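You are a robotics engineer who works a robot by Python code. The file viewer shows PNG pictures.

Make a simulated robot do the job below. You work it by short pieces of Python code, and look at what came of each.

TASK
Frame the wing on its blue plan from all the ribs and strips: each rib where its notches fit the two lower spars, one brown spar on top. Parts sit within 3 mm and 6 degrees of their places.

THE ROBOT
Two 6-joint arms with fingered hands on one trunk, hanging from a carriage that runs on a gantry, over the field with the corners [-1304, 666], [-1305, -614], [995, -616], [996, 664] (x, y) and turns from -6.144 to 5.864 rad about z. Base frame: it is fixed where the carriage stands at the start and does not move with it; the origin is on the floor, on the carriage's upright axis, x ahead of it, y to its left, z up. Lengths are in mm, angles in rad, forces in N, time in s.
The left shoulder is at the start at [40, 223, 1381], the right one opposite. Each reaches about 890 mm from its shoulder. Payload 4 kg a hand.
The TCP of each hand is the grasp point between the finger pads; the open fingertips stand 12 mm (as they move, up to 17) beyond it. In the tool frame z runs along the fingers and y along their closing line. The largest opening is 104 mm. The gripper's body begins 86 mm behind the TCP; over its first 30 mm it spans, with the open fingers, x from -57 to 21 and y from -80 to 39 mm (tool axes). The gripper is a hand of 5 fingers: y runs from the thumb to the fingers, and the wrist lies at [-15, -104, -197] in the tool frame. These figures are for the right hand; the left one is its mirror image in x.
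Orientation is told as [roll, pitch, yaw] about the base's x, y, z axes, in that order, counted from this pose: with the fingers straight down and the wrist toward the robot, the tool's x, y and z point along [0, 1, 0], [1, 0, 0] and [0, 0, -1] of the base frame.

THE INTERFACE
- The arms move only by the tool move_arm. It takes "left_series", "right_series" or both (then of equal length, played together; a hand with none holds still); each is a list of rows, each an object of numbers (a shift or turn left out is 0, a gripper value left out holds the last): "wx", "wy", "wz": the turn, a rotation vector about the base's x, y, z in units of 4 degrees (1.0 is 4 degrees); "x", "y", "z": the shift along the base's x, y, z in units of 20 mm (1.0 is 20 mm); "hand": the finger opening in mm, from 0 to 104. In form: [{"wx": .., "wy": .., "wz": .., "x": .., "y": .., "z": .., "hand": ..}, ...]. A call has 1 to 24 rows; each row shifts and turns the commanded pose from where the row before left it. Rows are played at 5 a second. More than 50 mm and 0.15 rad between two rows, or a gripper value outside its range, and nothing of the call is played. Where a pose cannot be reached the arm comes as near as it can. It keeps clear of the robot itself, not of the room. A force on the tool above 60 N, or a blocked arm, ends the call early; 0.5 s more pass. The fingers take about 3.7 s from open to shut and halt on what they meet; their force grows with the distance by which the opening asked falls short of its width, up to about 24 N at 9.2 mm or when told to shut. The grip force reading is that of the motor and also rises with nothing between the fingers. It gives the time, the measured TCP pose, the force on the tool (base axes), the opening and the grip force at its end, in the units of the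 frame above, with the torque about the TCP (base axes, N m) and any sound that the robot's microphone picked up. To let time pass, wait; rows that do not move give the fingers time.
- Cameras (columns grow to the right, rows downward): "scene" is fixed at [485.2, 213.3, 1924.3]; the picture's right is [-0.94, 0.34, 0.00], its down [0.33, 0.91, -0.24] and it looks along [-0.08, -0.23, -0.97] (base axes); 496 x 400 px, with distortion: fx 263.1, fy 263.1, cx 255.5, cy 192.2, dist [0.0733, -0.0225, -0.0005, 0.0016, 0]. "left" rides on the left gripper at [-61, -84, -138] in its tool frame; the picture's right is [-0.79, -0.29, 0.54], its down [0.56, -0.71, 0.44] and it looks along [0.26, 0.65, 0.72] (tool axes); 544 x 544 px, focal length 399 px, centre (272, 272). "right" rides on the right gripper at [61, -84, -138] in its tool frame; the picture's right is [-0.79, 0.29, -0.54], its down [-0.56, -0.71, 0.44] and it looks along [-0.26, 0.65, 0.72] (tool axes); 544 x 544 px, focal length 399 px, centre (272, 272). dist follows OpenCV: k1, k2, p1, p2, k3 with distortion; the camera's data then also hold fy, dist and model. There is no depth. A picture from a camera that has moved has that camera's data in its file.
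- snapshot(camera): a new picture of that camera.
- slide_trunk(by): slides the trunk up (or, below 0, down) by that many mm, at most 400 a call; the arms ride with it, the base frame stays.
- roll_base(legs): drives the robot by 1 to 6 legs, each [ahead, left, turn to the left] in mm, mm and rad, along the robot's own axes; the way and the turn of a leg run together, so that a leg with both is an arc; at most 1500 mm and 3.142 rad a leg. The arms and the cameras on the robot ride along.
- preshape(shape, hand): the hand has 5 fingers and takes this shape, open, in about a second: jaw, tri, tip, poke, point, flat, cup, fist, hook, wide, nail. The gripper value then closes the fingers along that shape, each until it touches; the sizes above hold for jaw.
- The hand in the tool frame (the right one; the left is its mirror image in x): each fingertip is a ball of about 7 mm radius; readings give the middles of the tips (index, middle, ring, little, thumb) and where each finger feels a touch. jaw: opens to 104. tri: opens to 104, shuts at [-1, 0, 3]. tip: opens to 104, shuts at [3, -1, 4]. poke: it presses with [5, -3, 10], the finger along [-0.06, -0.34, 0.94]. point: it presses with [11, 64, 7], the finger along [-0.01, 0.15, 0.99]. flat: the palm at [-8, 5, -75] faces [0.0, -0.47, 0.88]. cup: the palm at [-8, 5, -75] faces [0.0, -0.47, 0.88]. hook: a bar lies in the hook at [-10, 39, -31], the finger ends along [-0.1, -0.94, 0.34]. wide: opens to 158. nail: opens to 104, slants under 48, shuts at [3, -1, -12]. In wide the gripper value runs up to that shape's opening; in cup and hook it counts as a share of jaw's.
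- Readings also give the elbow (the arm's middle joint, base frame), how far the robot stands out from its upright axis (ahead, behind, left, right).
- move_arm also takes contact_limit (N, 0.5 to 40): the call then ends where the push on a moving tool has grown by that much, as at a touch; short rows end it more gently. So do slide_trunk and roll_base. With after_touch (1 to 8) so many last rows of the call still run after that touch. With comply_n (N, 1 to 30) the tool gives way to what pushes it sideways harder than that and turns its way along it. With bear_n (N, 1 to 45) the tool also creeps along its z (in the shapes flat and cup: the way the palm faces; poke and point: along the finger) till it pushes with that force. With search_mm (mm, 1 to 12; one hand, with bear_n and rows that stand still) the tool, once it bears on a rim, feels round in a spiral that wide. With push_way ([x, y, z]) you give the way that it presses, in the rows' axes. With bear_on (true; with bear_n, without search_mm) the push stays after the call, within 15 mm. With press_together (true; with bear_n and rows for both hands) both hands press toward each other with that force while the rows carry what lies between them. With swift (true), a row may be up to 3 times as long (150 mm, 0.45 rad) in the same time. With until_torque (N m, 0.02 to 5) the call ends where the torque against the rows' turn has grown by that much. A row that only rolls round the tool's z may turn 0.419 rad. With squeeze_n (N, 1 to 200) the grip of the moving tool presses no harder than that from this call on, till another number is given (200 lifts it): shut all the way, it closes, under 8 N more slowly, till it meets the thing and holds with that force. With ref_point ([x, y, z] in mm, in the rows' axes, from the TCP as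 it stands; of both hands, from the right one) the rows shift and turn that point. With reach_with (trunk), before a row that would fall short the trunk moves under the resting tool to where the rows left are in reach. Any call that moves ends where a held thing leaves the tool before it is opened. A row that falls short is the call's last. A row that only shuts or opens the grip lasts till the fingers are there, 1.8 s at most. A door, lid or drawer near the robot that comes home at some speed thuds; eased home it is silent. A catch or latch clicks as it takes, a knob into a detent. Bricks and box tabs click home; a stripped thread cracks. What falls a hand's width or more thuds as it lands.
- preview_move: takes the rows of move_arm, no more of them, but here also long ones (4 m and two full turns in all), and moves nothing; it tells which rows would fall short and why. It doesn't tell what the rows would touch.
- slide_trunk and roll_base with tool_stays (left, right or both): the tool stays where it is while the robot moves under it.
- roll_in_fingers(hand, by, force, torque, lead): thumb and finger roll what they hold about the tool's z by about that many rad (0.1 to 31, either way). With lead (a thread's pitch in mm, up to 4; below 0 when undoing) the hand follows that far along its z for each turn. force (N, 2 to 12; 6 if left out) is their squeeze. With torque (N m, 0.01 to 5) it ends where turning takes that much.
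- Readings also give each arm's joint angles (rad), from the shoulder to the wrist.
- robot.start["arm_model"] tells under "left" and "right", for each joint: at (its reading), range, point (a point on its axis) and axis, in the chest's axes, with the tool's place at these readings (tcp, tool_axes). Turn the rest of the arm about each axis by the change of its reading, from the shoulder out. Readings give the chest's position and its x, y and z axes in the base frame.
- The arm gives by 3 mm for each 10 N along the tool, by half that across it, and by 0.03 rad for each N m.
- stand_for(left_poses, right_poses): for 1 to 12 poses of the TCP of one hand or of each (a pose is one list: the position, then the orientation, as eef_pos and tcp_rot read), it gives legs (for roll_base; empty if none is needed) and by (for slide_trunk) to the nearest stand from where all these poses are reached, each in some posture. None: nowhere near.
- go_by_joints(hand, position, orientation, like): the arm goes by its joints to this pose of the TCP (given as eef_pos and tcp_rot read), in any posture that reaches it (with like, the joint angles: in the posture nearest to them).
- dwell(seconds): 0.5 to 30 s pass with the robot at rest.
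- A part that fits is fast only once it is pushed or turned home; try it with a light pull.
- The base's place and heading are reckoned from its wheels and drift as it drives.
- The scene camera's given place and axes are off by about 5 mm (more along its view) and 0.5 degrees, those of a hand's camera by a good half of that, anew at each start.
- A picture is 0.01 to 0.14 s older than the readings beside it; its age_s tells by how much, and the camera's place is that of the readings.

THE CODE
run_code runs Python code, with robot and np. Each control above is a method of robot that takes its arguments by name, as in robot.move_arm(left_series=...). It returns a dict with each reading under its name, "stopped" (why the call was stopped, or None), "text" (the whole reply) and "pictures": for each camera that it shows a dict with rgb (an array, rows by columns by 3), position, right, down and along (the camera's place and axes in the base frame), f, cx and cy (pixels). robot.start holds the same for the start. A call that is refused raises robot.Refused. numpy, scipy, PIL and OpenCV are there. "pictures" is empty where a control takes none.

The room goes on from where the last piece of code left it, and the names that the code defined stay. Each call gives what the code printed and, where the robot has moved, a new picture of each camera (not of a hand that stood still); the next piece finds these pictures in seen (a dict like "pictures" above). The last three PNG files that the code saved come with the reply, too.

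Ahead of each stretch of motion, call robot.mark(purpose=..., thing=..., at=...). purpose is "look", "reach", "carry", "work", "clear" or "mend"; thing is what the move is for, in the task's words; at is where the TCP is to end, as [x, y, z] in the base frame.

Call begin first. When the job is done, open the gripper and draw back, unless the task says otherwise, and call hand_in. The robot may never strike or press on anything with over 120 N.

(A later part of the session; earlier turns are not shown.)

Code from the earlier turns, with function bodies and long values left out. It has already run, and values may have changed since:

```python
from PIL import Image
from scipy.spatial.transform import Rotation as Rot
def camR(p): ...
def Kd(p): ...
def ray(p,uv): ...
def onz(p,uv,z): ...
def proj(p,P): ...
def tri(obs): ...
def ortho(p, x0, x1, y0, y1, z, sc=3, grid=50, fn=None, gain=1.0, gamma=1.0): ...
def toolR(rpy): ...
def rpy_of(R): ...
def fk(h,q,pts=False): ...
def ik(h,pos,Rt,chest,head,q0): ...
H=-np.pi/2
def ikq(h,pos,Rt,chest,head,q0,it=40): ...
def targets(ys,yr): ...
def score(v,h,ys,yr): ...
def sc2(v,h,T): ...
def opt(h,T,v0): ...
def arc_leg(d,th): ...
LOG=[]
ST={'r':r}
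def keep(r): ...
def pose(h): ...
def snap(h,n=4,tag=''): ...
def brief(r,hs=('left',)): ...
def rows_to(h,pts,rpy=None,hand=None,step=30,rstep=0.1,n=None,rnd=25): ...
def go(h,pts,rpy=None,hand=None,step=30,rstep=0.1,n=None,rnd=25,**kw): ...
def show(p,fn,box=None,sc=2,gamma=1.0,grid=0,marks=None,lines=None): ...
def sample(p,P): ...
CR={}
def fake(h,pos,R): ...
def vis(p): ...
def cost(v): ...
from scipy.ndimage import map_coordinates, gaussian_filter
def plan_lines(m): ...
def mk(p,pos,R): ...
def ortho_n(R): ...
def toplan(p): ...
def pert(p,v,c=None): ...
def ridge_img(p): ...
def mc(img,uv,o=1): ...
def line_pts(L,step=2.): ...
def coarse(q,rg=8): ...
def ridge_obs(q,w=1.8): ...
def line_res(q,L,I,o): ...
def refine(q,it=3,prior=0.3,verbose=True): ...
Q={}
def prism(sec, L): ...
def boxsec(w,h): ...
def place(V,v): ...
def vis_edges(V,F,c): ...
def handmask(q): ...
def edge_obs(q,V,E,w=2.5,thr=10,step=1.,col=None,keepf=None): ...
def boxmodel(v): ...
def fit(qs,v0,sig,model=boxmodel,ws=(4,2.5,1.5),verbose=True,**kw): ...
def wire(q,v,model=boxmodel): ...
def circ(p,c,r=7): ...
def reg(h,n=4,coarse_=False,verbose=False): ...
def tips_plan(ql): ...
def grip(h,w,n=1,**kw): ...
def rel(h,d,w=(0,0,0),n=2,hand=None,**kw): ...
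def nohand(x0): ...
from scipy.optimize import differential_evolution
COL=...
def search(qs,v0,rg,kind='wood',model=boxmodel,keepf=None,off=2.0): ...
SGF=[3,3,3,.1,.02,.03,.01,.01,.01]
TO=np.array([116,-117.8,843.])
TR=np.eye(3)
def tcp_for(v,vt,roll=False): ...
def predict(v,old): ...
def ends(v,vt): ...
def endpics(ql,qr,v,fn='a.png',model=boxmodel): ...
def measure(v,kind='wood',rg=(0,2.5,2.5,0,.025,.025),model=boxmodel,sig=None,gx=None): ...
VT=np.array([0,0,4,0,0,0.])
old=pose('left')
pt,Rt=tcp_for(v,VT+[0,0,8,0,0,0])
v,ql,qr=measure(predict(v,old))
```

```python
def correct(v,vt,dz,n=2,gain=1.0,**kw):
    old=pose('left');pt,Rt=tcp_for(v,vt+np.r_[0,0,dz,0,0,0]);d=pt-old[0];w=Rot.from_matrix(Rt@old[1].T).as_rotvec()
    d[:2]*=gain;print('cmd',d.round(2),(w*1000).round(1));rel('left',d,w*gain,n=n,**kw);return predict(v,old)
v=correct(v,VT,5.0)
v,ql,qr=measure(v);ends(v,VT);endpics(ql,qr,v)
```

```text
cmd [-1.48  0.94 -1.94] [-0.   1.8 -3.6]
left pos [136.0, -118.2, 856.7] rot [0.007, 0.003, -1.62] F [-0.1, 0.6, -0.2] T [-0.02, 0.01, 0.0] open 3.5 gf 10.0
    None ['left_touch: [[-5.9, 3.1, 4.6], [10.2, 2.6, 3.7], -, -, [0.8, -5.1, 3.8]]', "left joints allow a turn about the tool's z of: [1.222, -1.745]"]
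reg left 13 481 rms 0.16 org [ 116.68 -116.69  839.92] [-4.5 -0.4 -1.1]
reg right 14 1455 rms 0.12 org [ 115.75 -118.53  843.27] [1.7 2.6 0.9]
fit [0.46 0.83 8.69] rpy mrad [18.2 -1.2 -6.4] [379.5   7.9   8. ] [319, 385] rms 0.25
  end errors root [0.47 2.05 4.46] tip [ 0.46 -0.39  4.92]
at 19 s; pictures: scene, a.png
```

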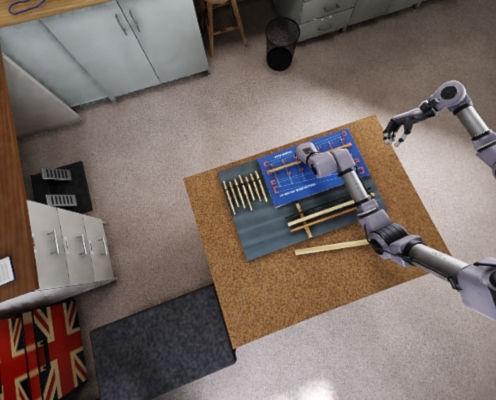

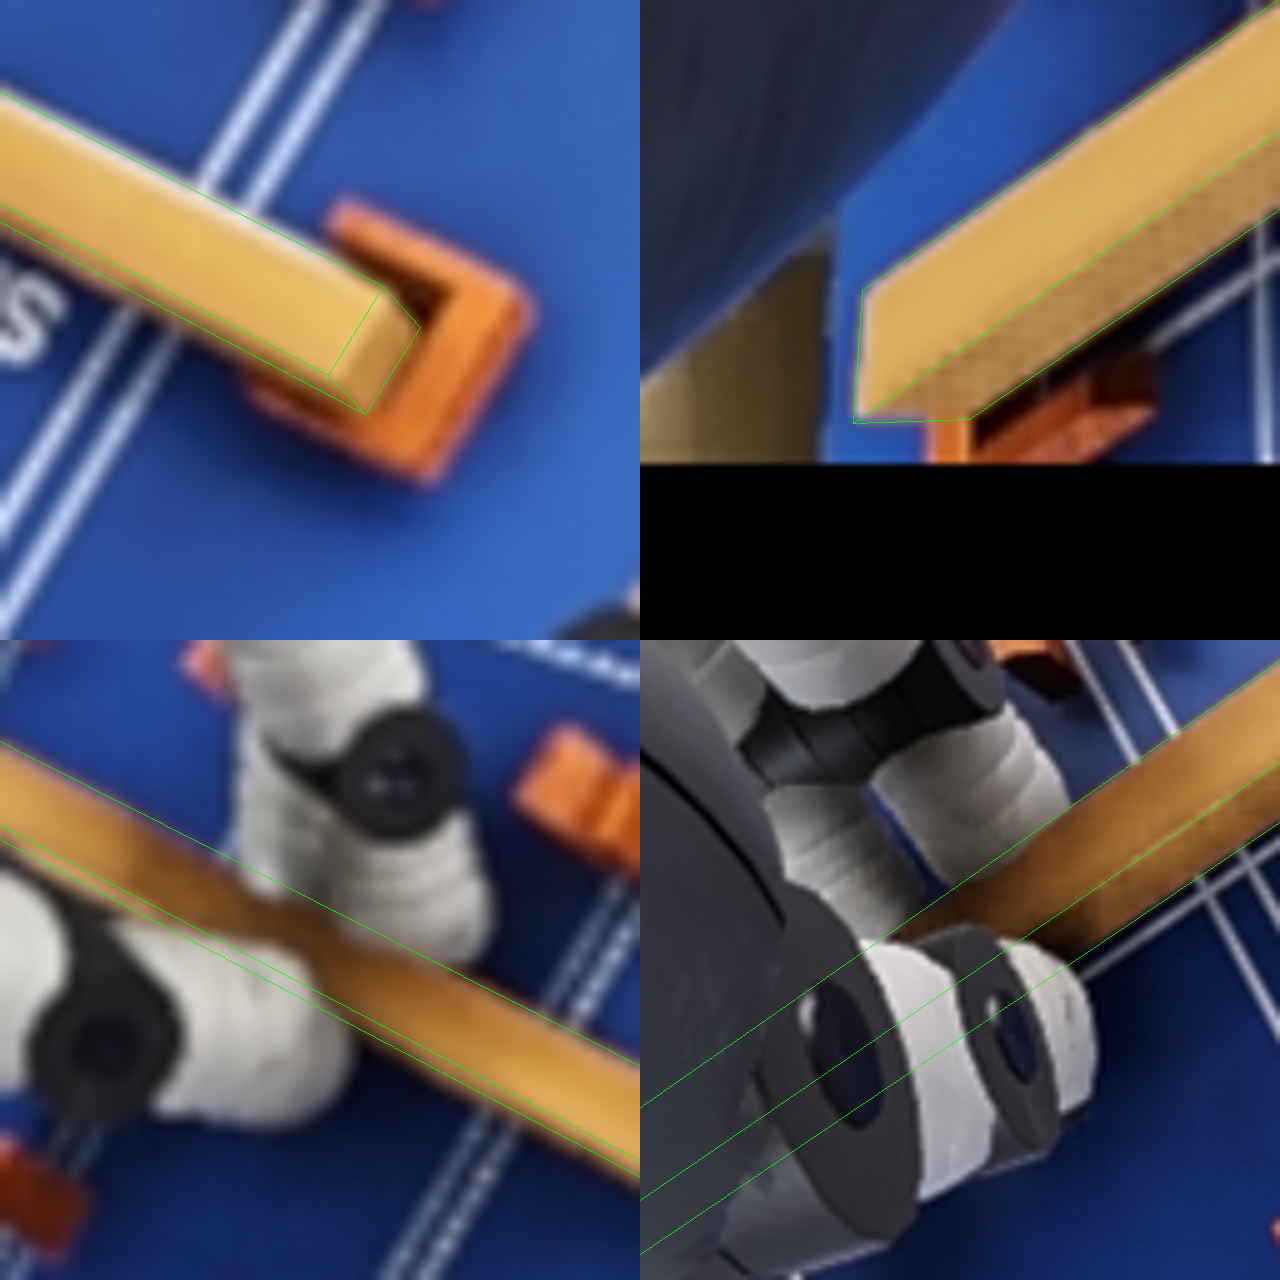

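```python
CPl=np.array([-59.5,-84.5,-137.]);
def vtcp(q):
    R=camR(q).T@ortho_n(CR['left']);return q['position']-R@CPl,R
for i in (3,4,7,9,11,13):
    a,R=vtcp(Q[i]);print(i,a.round(2),rpy_of(R).round(4),'TO',(LOG[i]['tcp']-a).round(2),((rpy_of(LOG[i]['R'])-rpy_of(R))*1000).round(1))
v=correct(v,VT,4.4,gain=0.6)
v,ql,qr=measure(v);ends(v,VT);endpics(ql,qr,v)
```

```text
3 [143.51 167.47 159.61] [ 0.006  0.003 -1.564] TO [ 116.09 -117.67  839.79] [-0.9 -3.5  0.4]
4 [ 54.06 180.28  90.14] [ 0.007  0.002 -1.573] TO [ 115.54 -117.68  840.46] [-1.8 -2.9 -0.4]
7 [ 24.92 179.34  19.31] [-0.     0.005 -1.572] TO [ 115.78 -117.34  840.79] [-4.6 -1.1  0.4]
9 [ 24.95 179.09  10.29] [ 0.     0.004 -1.573] TO [ 115.35 -117.49  840.71] [-4.3 -0.4  0.5]
11 [22.54 -2.42 19.66] [ 0.01  0.01 -1.61] TO [ 116.16 -117.78  840.74] [-5.3 -2.7 -1.1]
13 [20.83 -0.74 17.56] [ 0.011  0.008 -1.619] TO [ 115.17 -117.46  839.14] [-3.9 -5.1 -1. ]
cmd [-0.27 -0.42 -0.31] [0.  1.2 6.4]
left pos [137.2, -119.3, 855.7] rot [0.007, 0.005, -1.62] F [-1.0, 0.1, -0.1] T [0.01, 0.0, -0.01] open 3.5 gf 10.2
    None ['left_touch: [[-5.2, 3.4, 4.0], [10.1, 3.8, 3.7], -, -, [1.1, -5.7, 3.4]]', "left joints allow a turn about the tool's z of: [1.222, -1.745]"]
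reg left 15 474 rms 0.16 org [ 116.86 -116.22  841.03] [-4.4  2.1 -2.4]
reg right 16 1456 rms 0.12 org [ 115.79 -118.55  843.31] [1.6 2.5 0.9]
fit [ 2.6  -0.18  8.43] rpy mrad [ 17.6   7.2 -10.5] [379.5   7.9   8. ] [383, 364] rms 0.27
  end errors root [2.62 1.82 5.79] tip [ 2.59 -2.18  3.07]
at 20 s; pictures: scene, a.png
```

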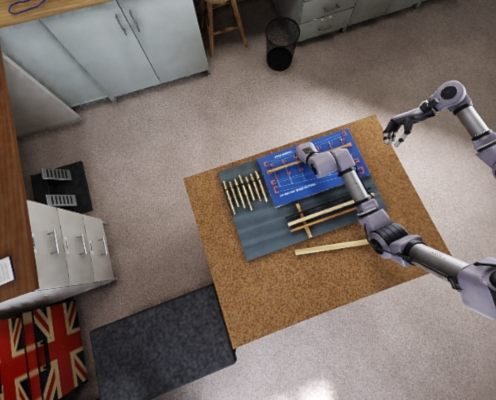

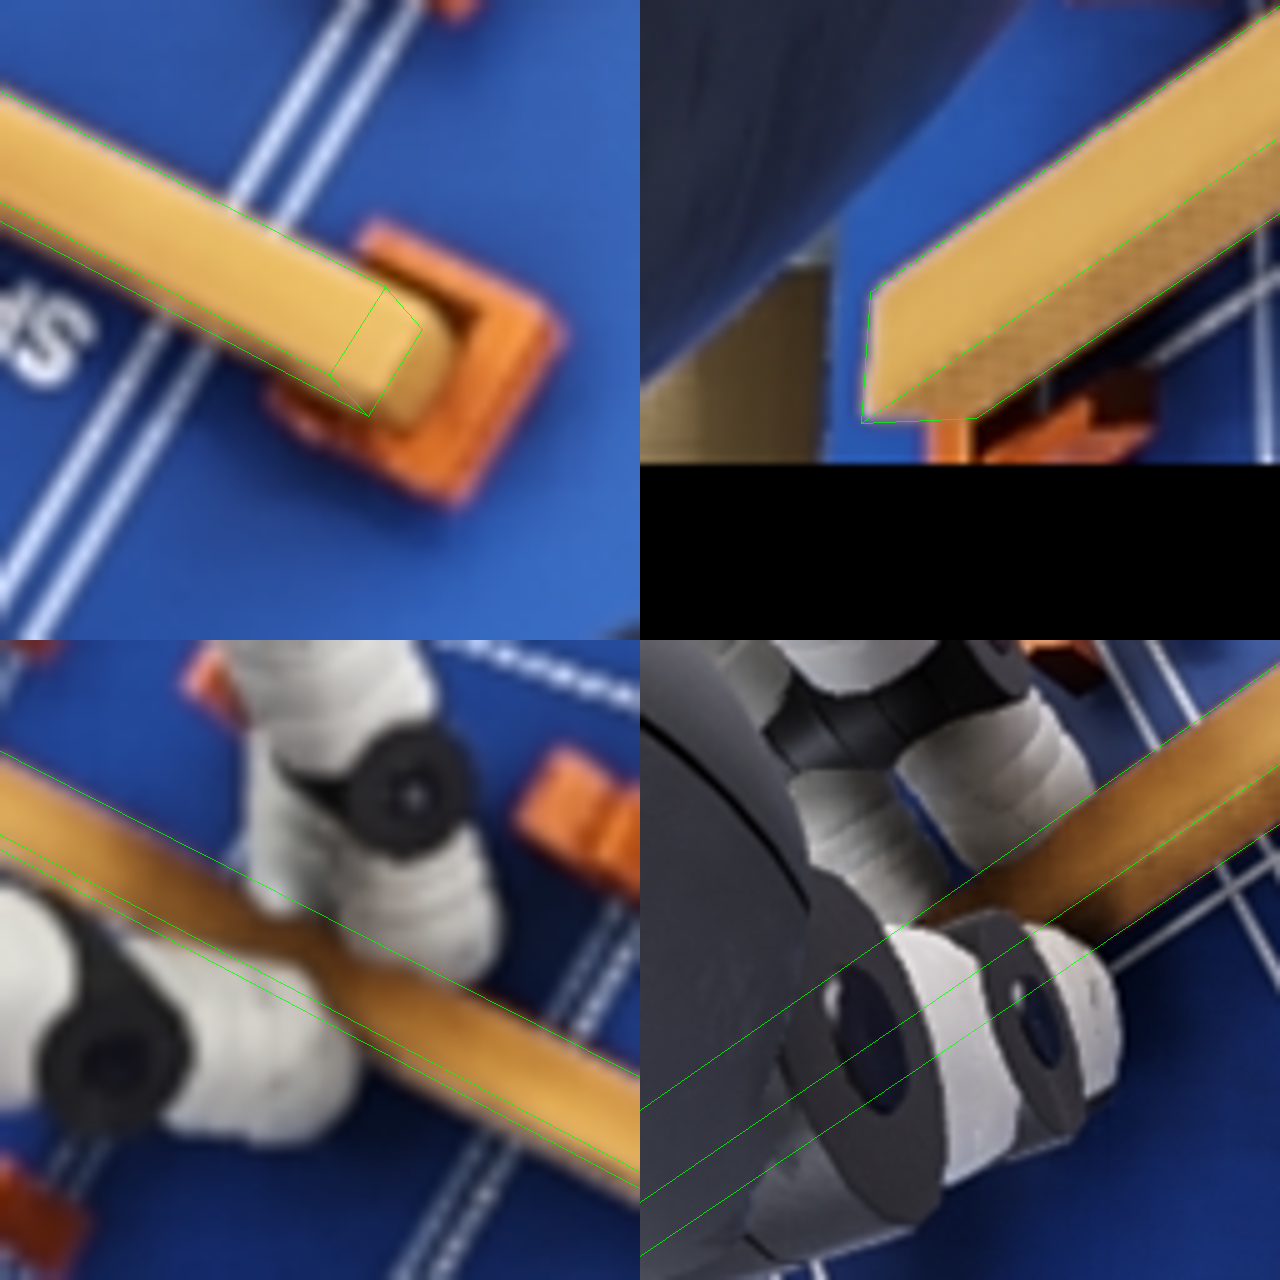

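```python
for i in (11,13,15):
    a,R=vtcp(Q[i]);print(i,a.round(2),(rpy_of(R)*1000).round(1))
I,o=ridge_obs(ql);show(ql,'a.png',sc=2.4,marks=list(o)+list(ST['O'][0][1]))
show(qr,'b.png',(20,30,330,240),sc=4.5,marks=list(ST['O'][1][1]))
```

```text
11 [22.54 -2.42 19.66] [   10.3     9.7 -1609.9]
13 [20.83 -0.74 17.56] [   10.9     8.1 -1619. ]
15 [20.47 -1.7  17.29] [   10.8     8.7 -1618.6]
at 20 s; pictures: a.png, b.png
```

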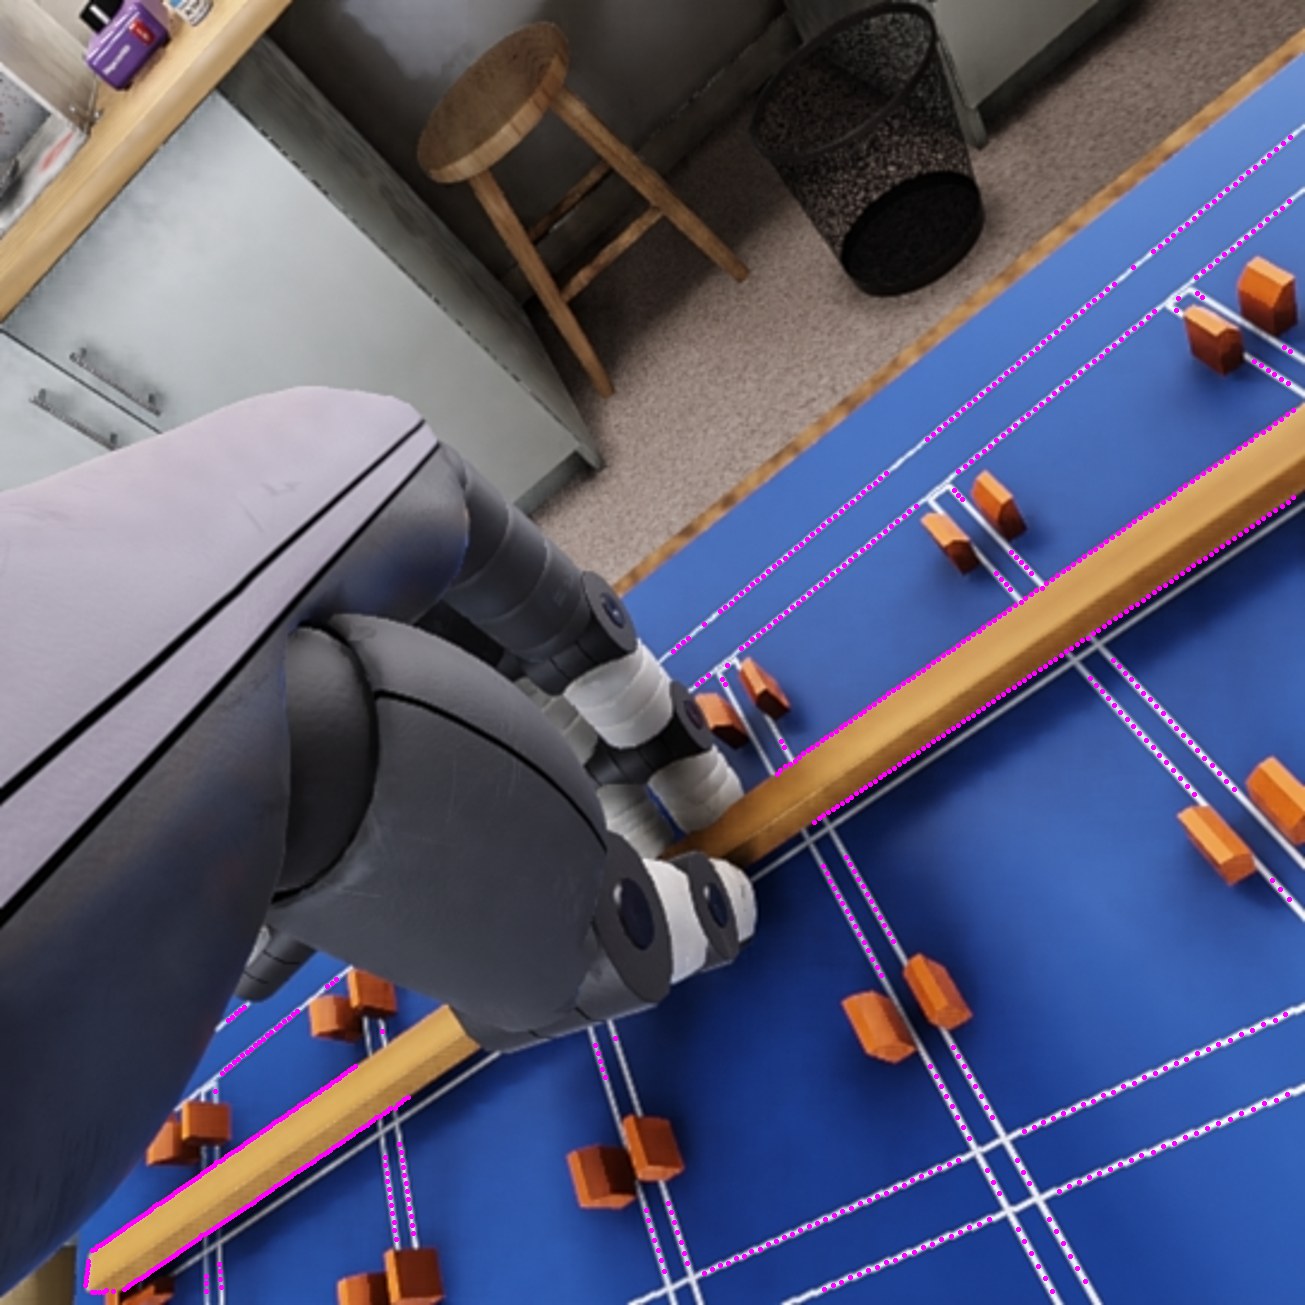

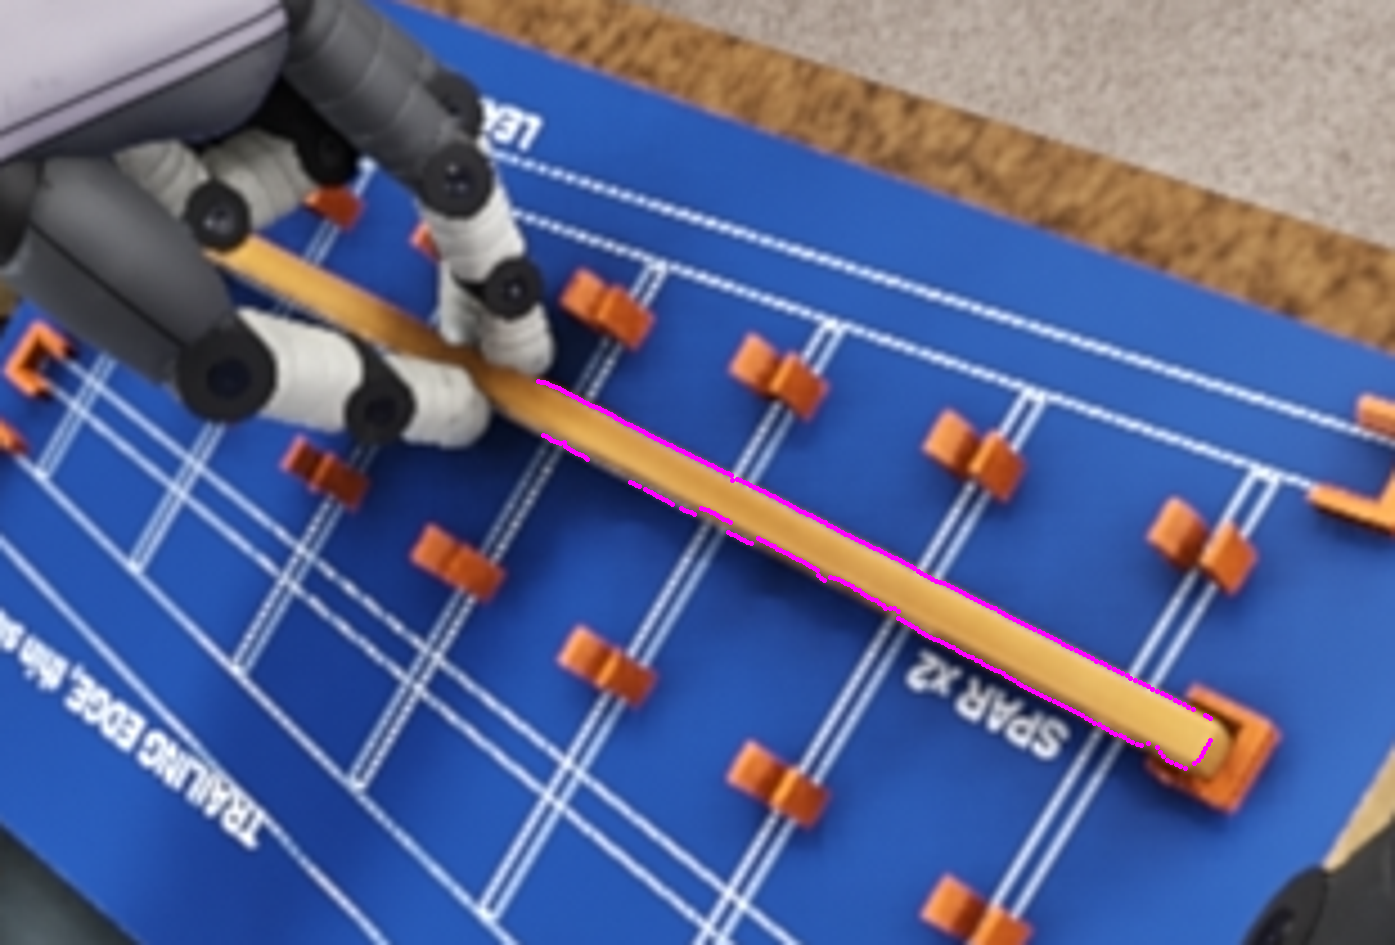

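```python
def carry_v(v,qa,qb):
    dR=camR(qb).T@camR(qa);w=np.array(v,float)
    w[:3]=qb['position']+dR@(v[:3]-qa['position']);w[3:6]=Rot.from_matrix(dR@Rot.from_euler('xyz',v[3:6]).as_matrix()).as_euler('xyz');return w
ECOL=dict(wood=lambda a:a[...,0]-a[...,2]*1.3,black=lambda a:a[...,2])
SGF=[.25,1,1,.03,.01,.01,.01,.01,.01]
v=np.array([2.8,180.41,3.3,-.04,.0098,.0407,379.5,7.9,8]);pv=9
for i in (11,13,15):
    v=carry_v(v,Q[pv],Q[i]);print('pred');ends(v,VT);pv=i
    v=fit([Q[i],Q[i+1]],v,SGF,keepf=nohand(21),ws=(3,2,1.5),col=ECOL['wood']);ends(v,VT)
ch=np.array(ST['r']['chest position'])
def jq(p,R): 
    return ik('left',p,R,ch,-1.506,ST['r']['left_joint angles'])[0]
J=[jq(vtcp(Q[i])[0]+[116,-117.7,840.5],vtcp(Q[i])[1]) for i in (11,13,15)]
a,R=vtcp(Q[11]);a=a+[116,-117.7,840.5]
C1=jq(a+[-1.48,.94,-1.94],Rot.from_rotvec([0,.0018,-.0036]).as_matrix()@R)-J[0];C2=jq(a+[-.27,-.42,-.31],Rot.from_rotvec([0,.0007,.0038]).as_matrix()@R)-J[0]
print(J[0]);print('cmd',C1*1000,'\nact',(J[1]-J[0])*1000);print('cmd',C2*1000,'\nact',(J[2]-J[1])*1000)
endpics(ql,qr,v)
```

```text
pred
  end errors root [ 0.53 -0.84  8.38] tip [0.53 0.37 8.54]
fit [ 0.65 -0.22 12.05] rpy mrad [23.7 -1.6  3.1] [379.5   7.9   8. ] [373, 381] rms 0.33
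  end errors root [ 0.65 -0.8   7.75] tip [0.65 0.36 8.35]
pred
  end errors root [-1.04  2.78  5.52] tip [-1.05  0.5   6.35]
fit [-1.05  1.51  9.66] rpy mrad [14.3  0.2 -7.5] [379.5   7.9   8. ] [378, 381] rms 0.25
  end errors root [-1.05  2.94  5.7 ] tip [-1.06  0.08  5.63]
pred
  end errors root [-1.41  1.9   5.45] tip [-1.42 -0.81  5.34]
fit [-1.39  0.41  9.23] rpy mrad [ 6.1 -0.2 -6.3] [379.5   7.9   8. ] [377, 381] rms 0.25
  end errors root [-1.39  1.61  5.19] tip [-1.39 -0.79  5.27]
[ 0.368  0.057  0.     1.272  0.129 -1.008 -0.144]
cmd [-2.984 -1.497  0.    -0.964  2.782  3.574 -3.981] 
act [ -6.222  -1.526   0.      3.248   4.378   3.979 -10.407]
cmd [ 1.069 -1.288  0.    -2.943 -3.288  2.129  4.633] 
act [ 3.481 -1.181  0.    -5.798 -1.374  1.694  0.395]
at 20 s; pictures: a.png
```

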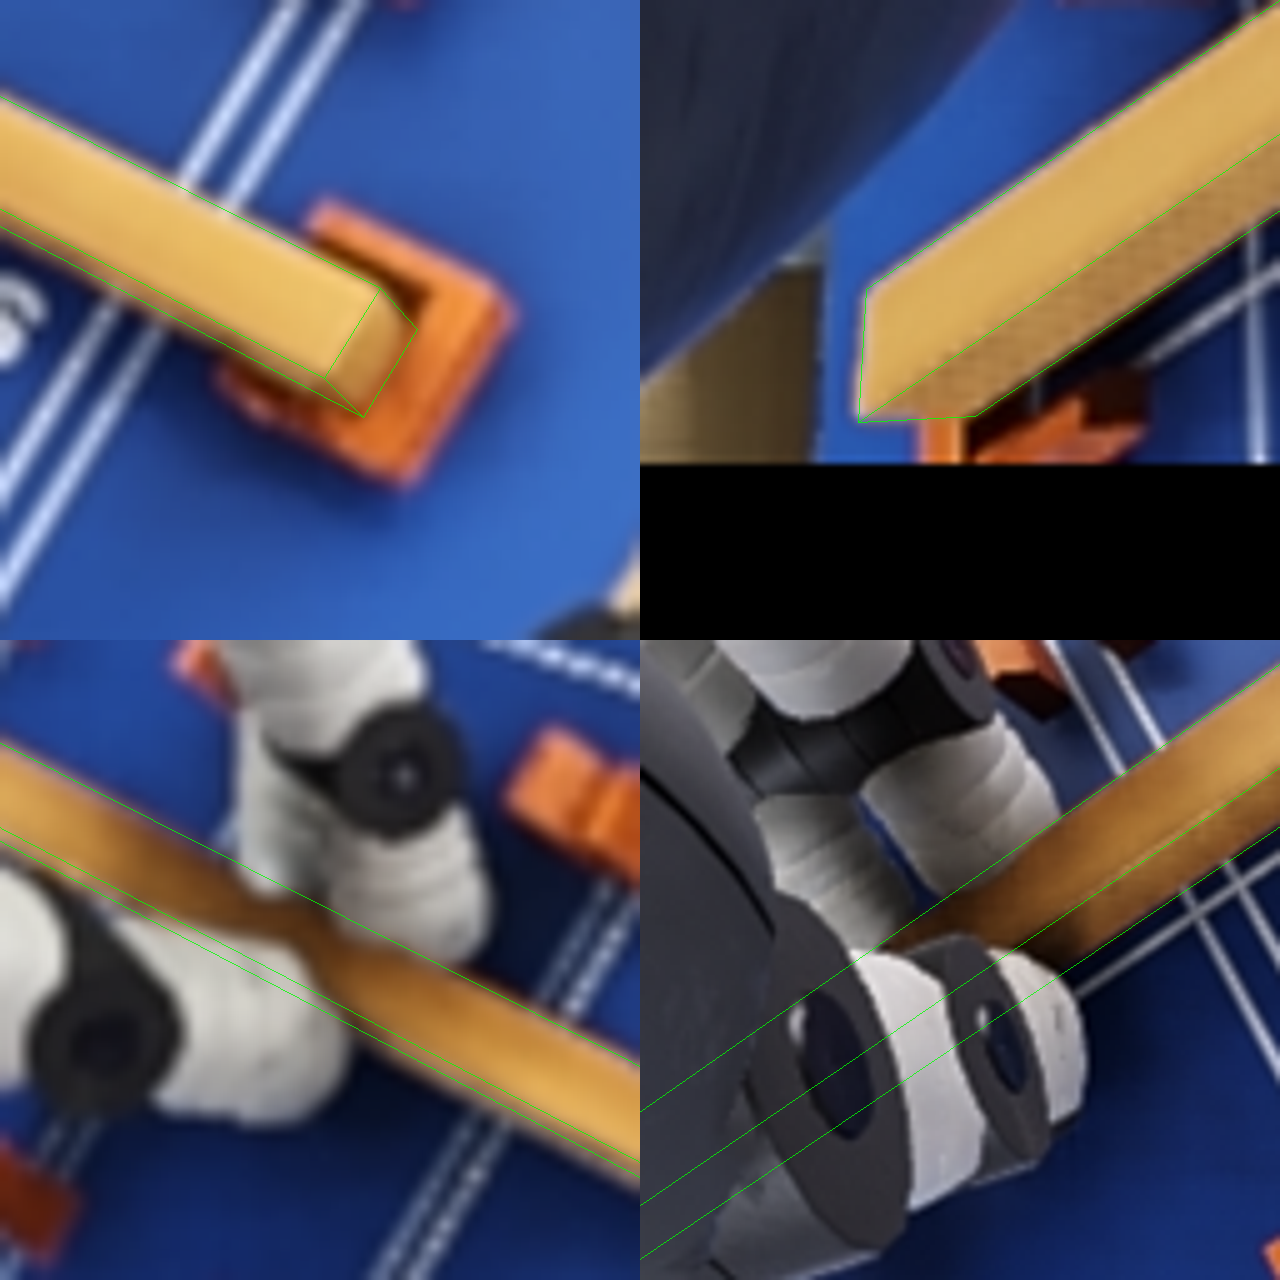

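```python
def measure(v,qprev,kind='wood',rg=None,model=boxmodel,sig=None,held=True,ws=(3,2,1.5)):
    ql=reg('left');qr=reg('right');a,R=vtcp(ql);print('  vtcp',a.round(2),(rpy_of(R)*1000).round(1));kf=nohand(a[0])
    if held: v=carry_v(v,qprev,ql)
    if rg is not None: v=search([ql,qr],v,rg,kind,model,keepf=kf)
    v=fit([ql,qr],v,SGF if sig is None else sig,model,keepf=kf,ws=ws,col=ECOL[kind]);return v,ql,qr
rel('left',[1.1,-0.3,-0.6],[0,0,0.0025],n=3)
v,ql,qr=measure(v,ql);e=ends(v,VT);endpics(ql,qr,v)
```

```text
left pos [137.7, -118.8, 856.1] rot [0.006, 0.003, -1.611] F [0.1, -0.3, -0.6] T [0.0, 0.02, 0.01] open 3.5 gf 9.9
    None ['left_touch: [[-5.8, 3.9, 3.9], [9.7, 2.8, 4.7], -, -, [1.2, -4.7, 2.3]]', "left joints allow a turn about the tool's z of: [1.222, -1.745]"]
reg left 17 458 rms 0.16 org [ 117.31 -116.94  839.7 ] [-3.5  1.9 -2.2]
reg right 18 1464 rms 0.12 org [ 115.88 -118.59  843.27] [1.6 2.5 0.9]
  vtcp [21.24 -1.77 15.93] [   10.5     9.5 -1609.7]
fit [-0.51  0.08  7.86] rpy mrad [-0.6  2.6  2.6] [379.5   7.9   8. ] [373, 378] rms 0.27
  end errors root [-0.51 -0.41  4.36] tip [-0.51  0.57  3.36]
at 21 s; pictures: scene, a.png
```

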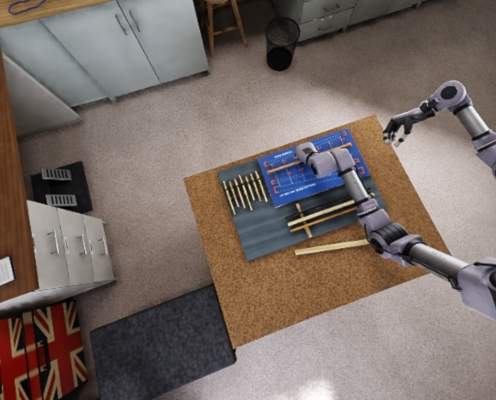

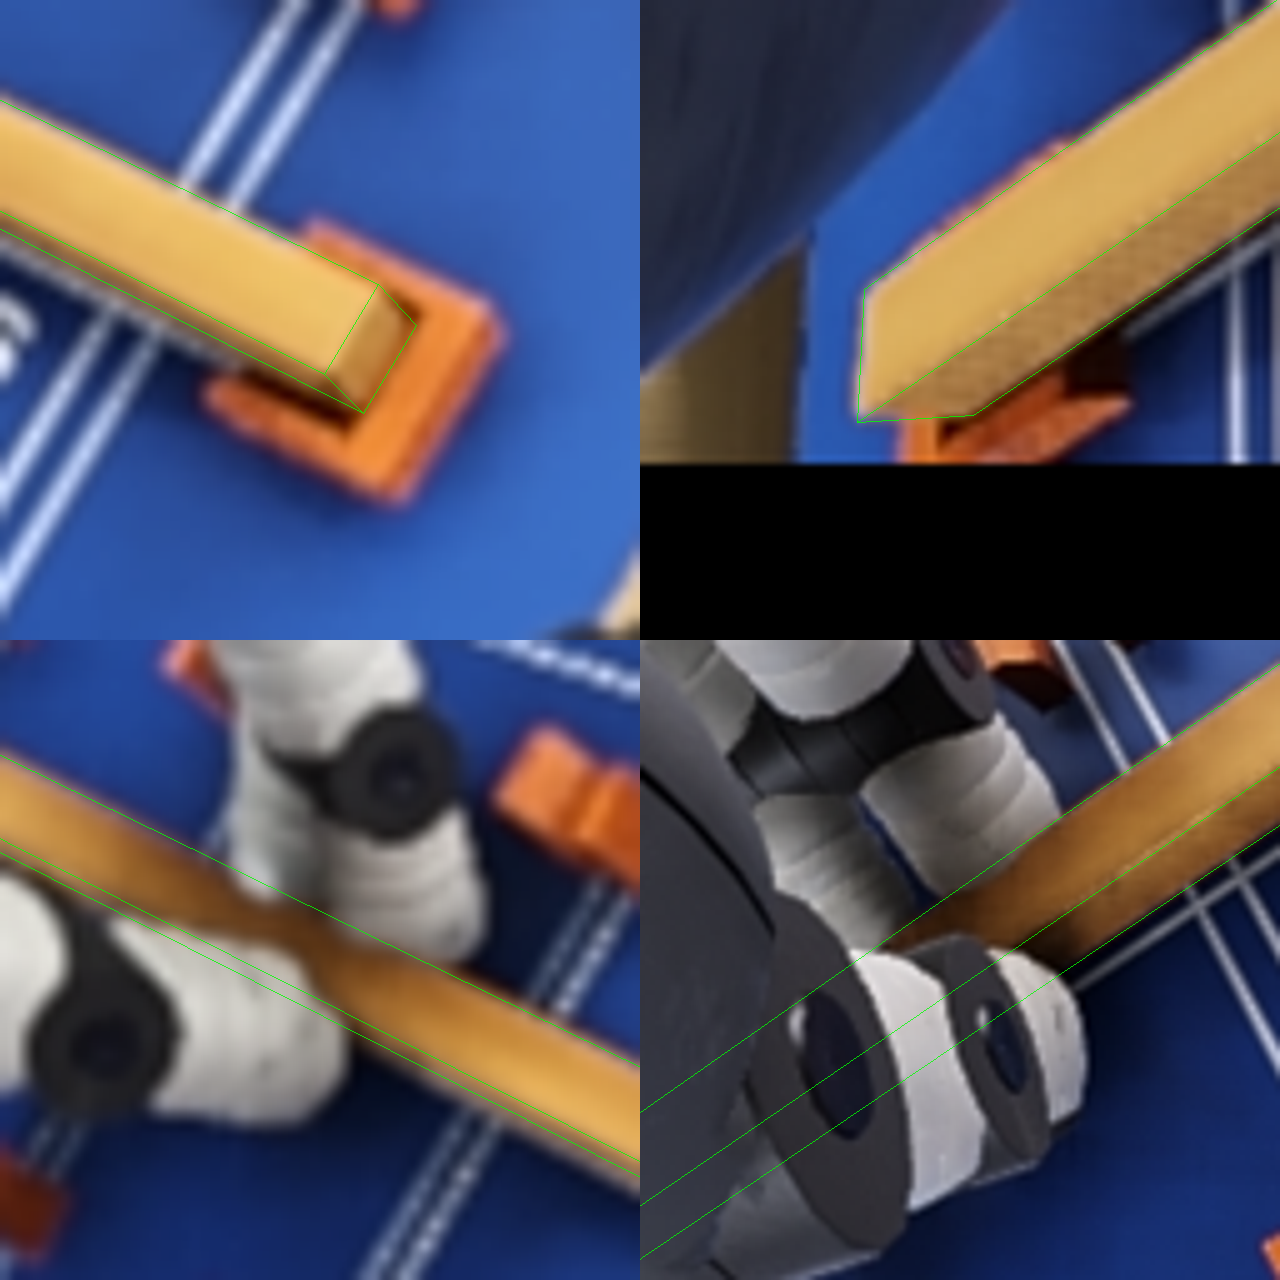

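```python
rel('left',[0.3,0,-5],[0,0,0],n=5,contact_limit=2.5)
v,ql,qr=measure(v,ql);e=ends(v,VT);endpics(ql,qr,v)
```

```text
left pos [138.2, -121.3, 854.4] rot [0.006, 0.003, -1.611] F [0.4, 0.1, 0.2] T [0.0, 0.01, 0.0] open 3.2 gf 10.1
    stopped in row 5 (left hand): the force on the tool changed by as much as was asked; the commanded pose now lies on the row's line, as far along as the tool got ['left_touch: [[-5.8, 3.3, 4.0], [10.6, 2.9, 3.8], -, -, [0.7, -4.4, 2.7]]', "left joints allow a turn about the tool's z of: [1.222, -1.745]", "stopped in row 5 (left hand): the force on the tool changed by as much as was asked; the commanded pose now lies on the row's line, as far along as the tool got"]
reg left 19 450 rms 0.16 org [ 116.01 -117.89  840.73] [-3.   2.7 -2.4]
reg right 20 1457 rms 0.12 org [ 115.84 -118.57  843.26] [1.7 2.5 0.9]
  vtcp [21.79 -2.45 14.85] [   10.9     9.3 -1609.7]
fit [ 0.12 -0.46  6.72] rpy mrad [21.1 -0.2  1.1] [379.5   7.9   8. ] [368, 371] rms 0.25
  end errors root [ 0.12 -0.68  2.68] tip [ 0.11 -0.24  2.76]
at 22 s; pictures: scene, a.png
```

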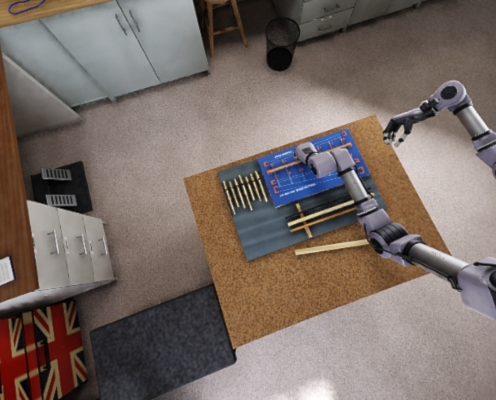

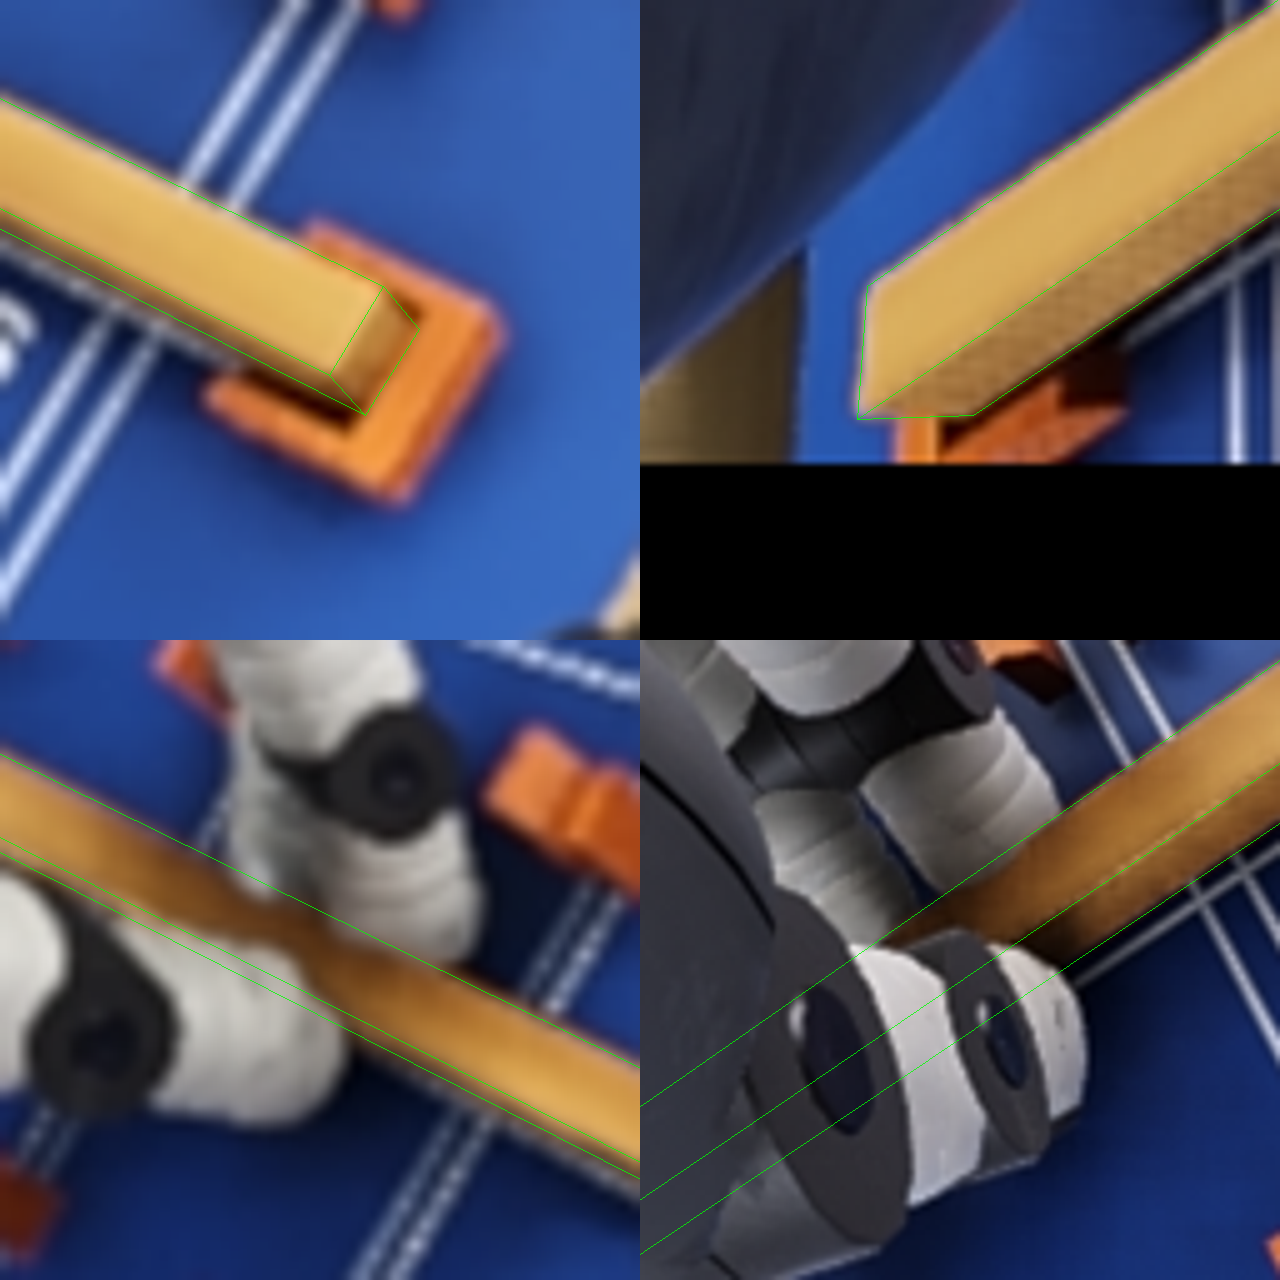

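```python
robot.mark(purpose='clear',thing='brown lower spar',at=[138,-120,885])
r=grip('left',13,1)
SGR=[1,1,1,.01,.01,.01,.01,.01,.01]
v,ql,qr=measure(np.r_[VT,379.5,7.9,8],ql,held=False,rg=(0,2,3,0,.02,.01),sig=SGR);e=ends(v,VT);endpics(ql,qr,v)
```

```text
left pos [139.1, -119.2, 855.0] rot [0.006, 0.003, -1.611] F [-0.9, 0.7, 0.5] T [-0.05, -0.03, 0.0] open 12.5 gf 0.1
    None ['left_mean force: [0.01, 0.18, 0.28]', 'left_touch: [-, -, -, -, [-2.3, -19.5, 12.4]]', 'right_mean force: [0.11, 0.15, 0.12]', "left joints allow a turn about the tool's z of: [1.222, -1.745]"]
  tips [[-7.7, 12.2, 3.6], [9.8, 12.5, 4.3], [1.1, -15.9, 2.5]]
reg left 21 468 rms 0.16 org [ 116.23 -116.27  838.94] [-3.   1.3 -1.7]
reg right 22 1438 rms 0.12 org [ 115.75 -118.55  843.23] [1.6 2.5 1. ]
  vtcp [22.15 -1.51 14.95] [   10.8     9.1 -1609.9]
fit [0.45 0.02 3.4 ] rpy mrad [-11.   -2.1   1.6] [379.5   7.9   8. ] [358, 379] rms 0.26
  end errors root [ 0.45 -0.29 -0.99] tip [ 0.45  0.32 -0.2 ]
at 23 s; pictures: scene, left, a.png
```

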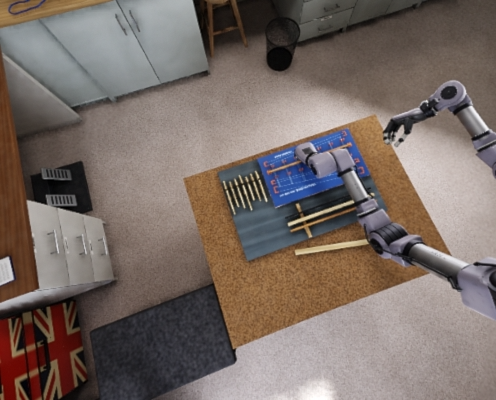

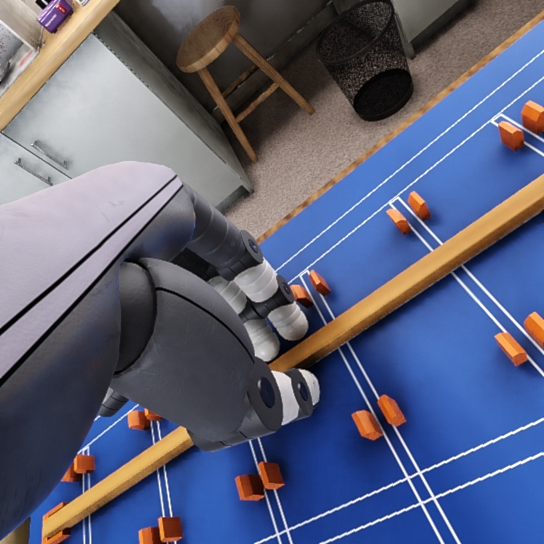

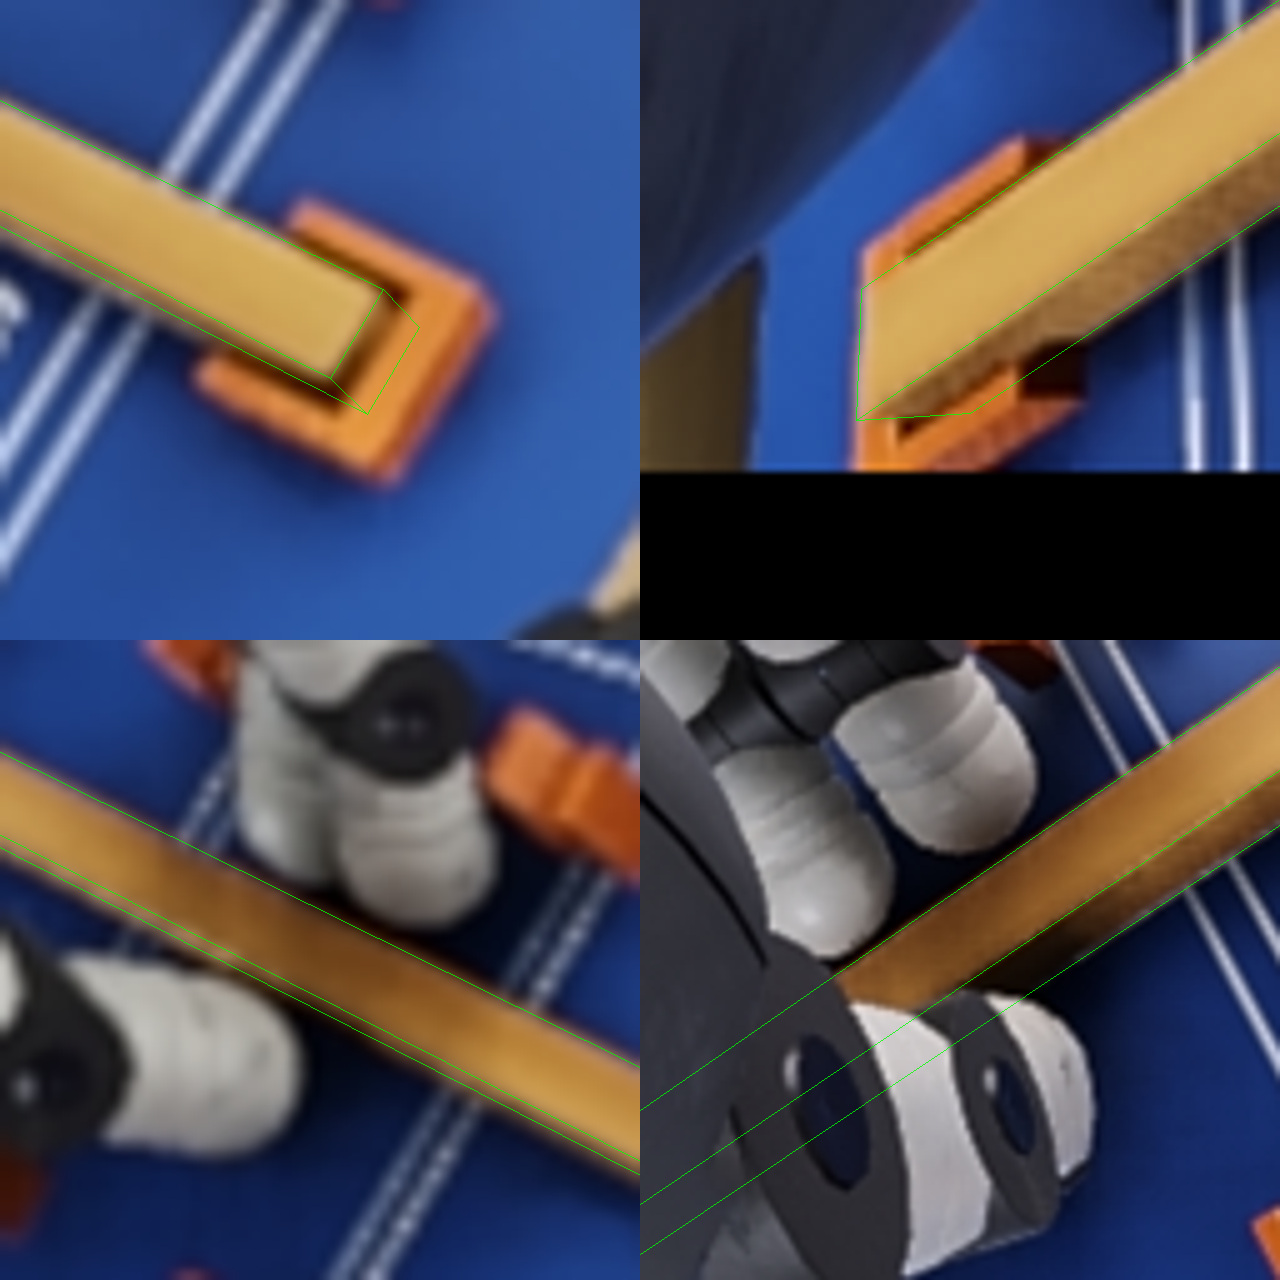

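```python
TO=np.array([116,-117.7,840.3])
p0=pose('left')[0]
robot.mark(purpose='reach',thing='black lower spar',at=[140,90,840])
go('left',[p0+[0,0,40],[140,90,895]],[0,0,H],step=25)
r=keep(robot.preshape(shape='nail',hand='left'));print(r['left_fingertips'],r['left_opening'])
r=go('left',[140,89,858],[0,0,H],hand=16,n=12);print(r['left_fingertips'])
ql=reg('left');qr=reg('right');print(vtcp(ql))
def tips_plan(ql):
    a,R=vtcp(ql);return a+[0,0,-3]+LOG[ql['id']]['tips']@R.T
T=tips_plan(ql);print(T)
show(ql,'a.png',(180,220,380,460),5,lines=[circ(ql,T[i]) for i in (0,4)])
show(qr,'b.png',(0,190,110,310),9,lines=[circ(qr,T[i]) for i in (0,4)])
```

```text
left pos [137.5, 88.9, 896.0] rot [-0.002, 0.001, -1.576] F [-0.3, 0.6, 0.0] T [0.01, 0.0, 0.03] open 12.8 gf 0.0
    None ["left joints allow a turn about the tool's z of: [1.92, -1.047]"]
[[-11.5, 57.3, 3.4], [10.1, -2.5, -45.6], [26.2, -7.0, -55.8], [41.9, -8.4, -62.1], [0.5, -58.5, 2.3]] 97.9
left pos [142.8, 90.5, 857.8] rot [-0.002, 0.003, -1.566] F [-0.2, 0.4, 1.0] T [0.0, 0.03, -0.01] open 15.3 gf 0.1
    None ["left joints allow a turn about the tool's z of: [1.92, -2.269]"]
[[-6.8, 13.6, -10.5], [10.5, -4.0, -47.6], [26.2, -7.0, -55.8], [41.9, -10.5, -62.4], [-1.3, -15.7, -12.9]]
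reg left 23 744 rms 0.11 org [ 117.   -117.92  840.11] [-0.7  1.9 -1.9]
reg right 24 1666 rms 0.11 org [ 115.87 -118.61  843.35] [1.8 2.7 0.9]
(array([ 25.641, 207.699,  16.437]), array([[ 1.   ,  0.006,  0.001],
       [ 0.006, -1.   ,  0.004],
       [ 0.001, -0.004, -1.   ]]))
[[ 18.911 194.019  23.878]
 [ 36.068 211.58   61.063]
 [ 51.741 214.642  69.291]
 [ 67.413 218.21   75.921]
 [ 24.235 223.342  26.395]]
at 30 s; pictures: scene, left, a.png, b.png
```

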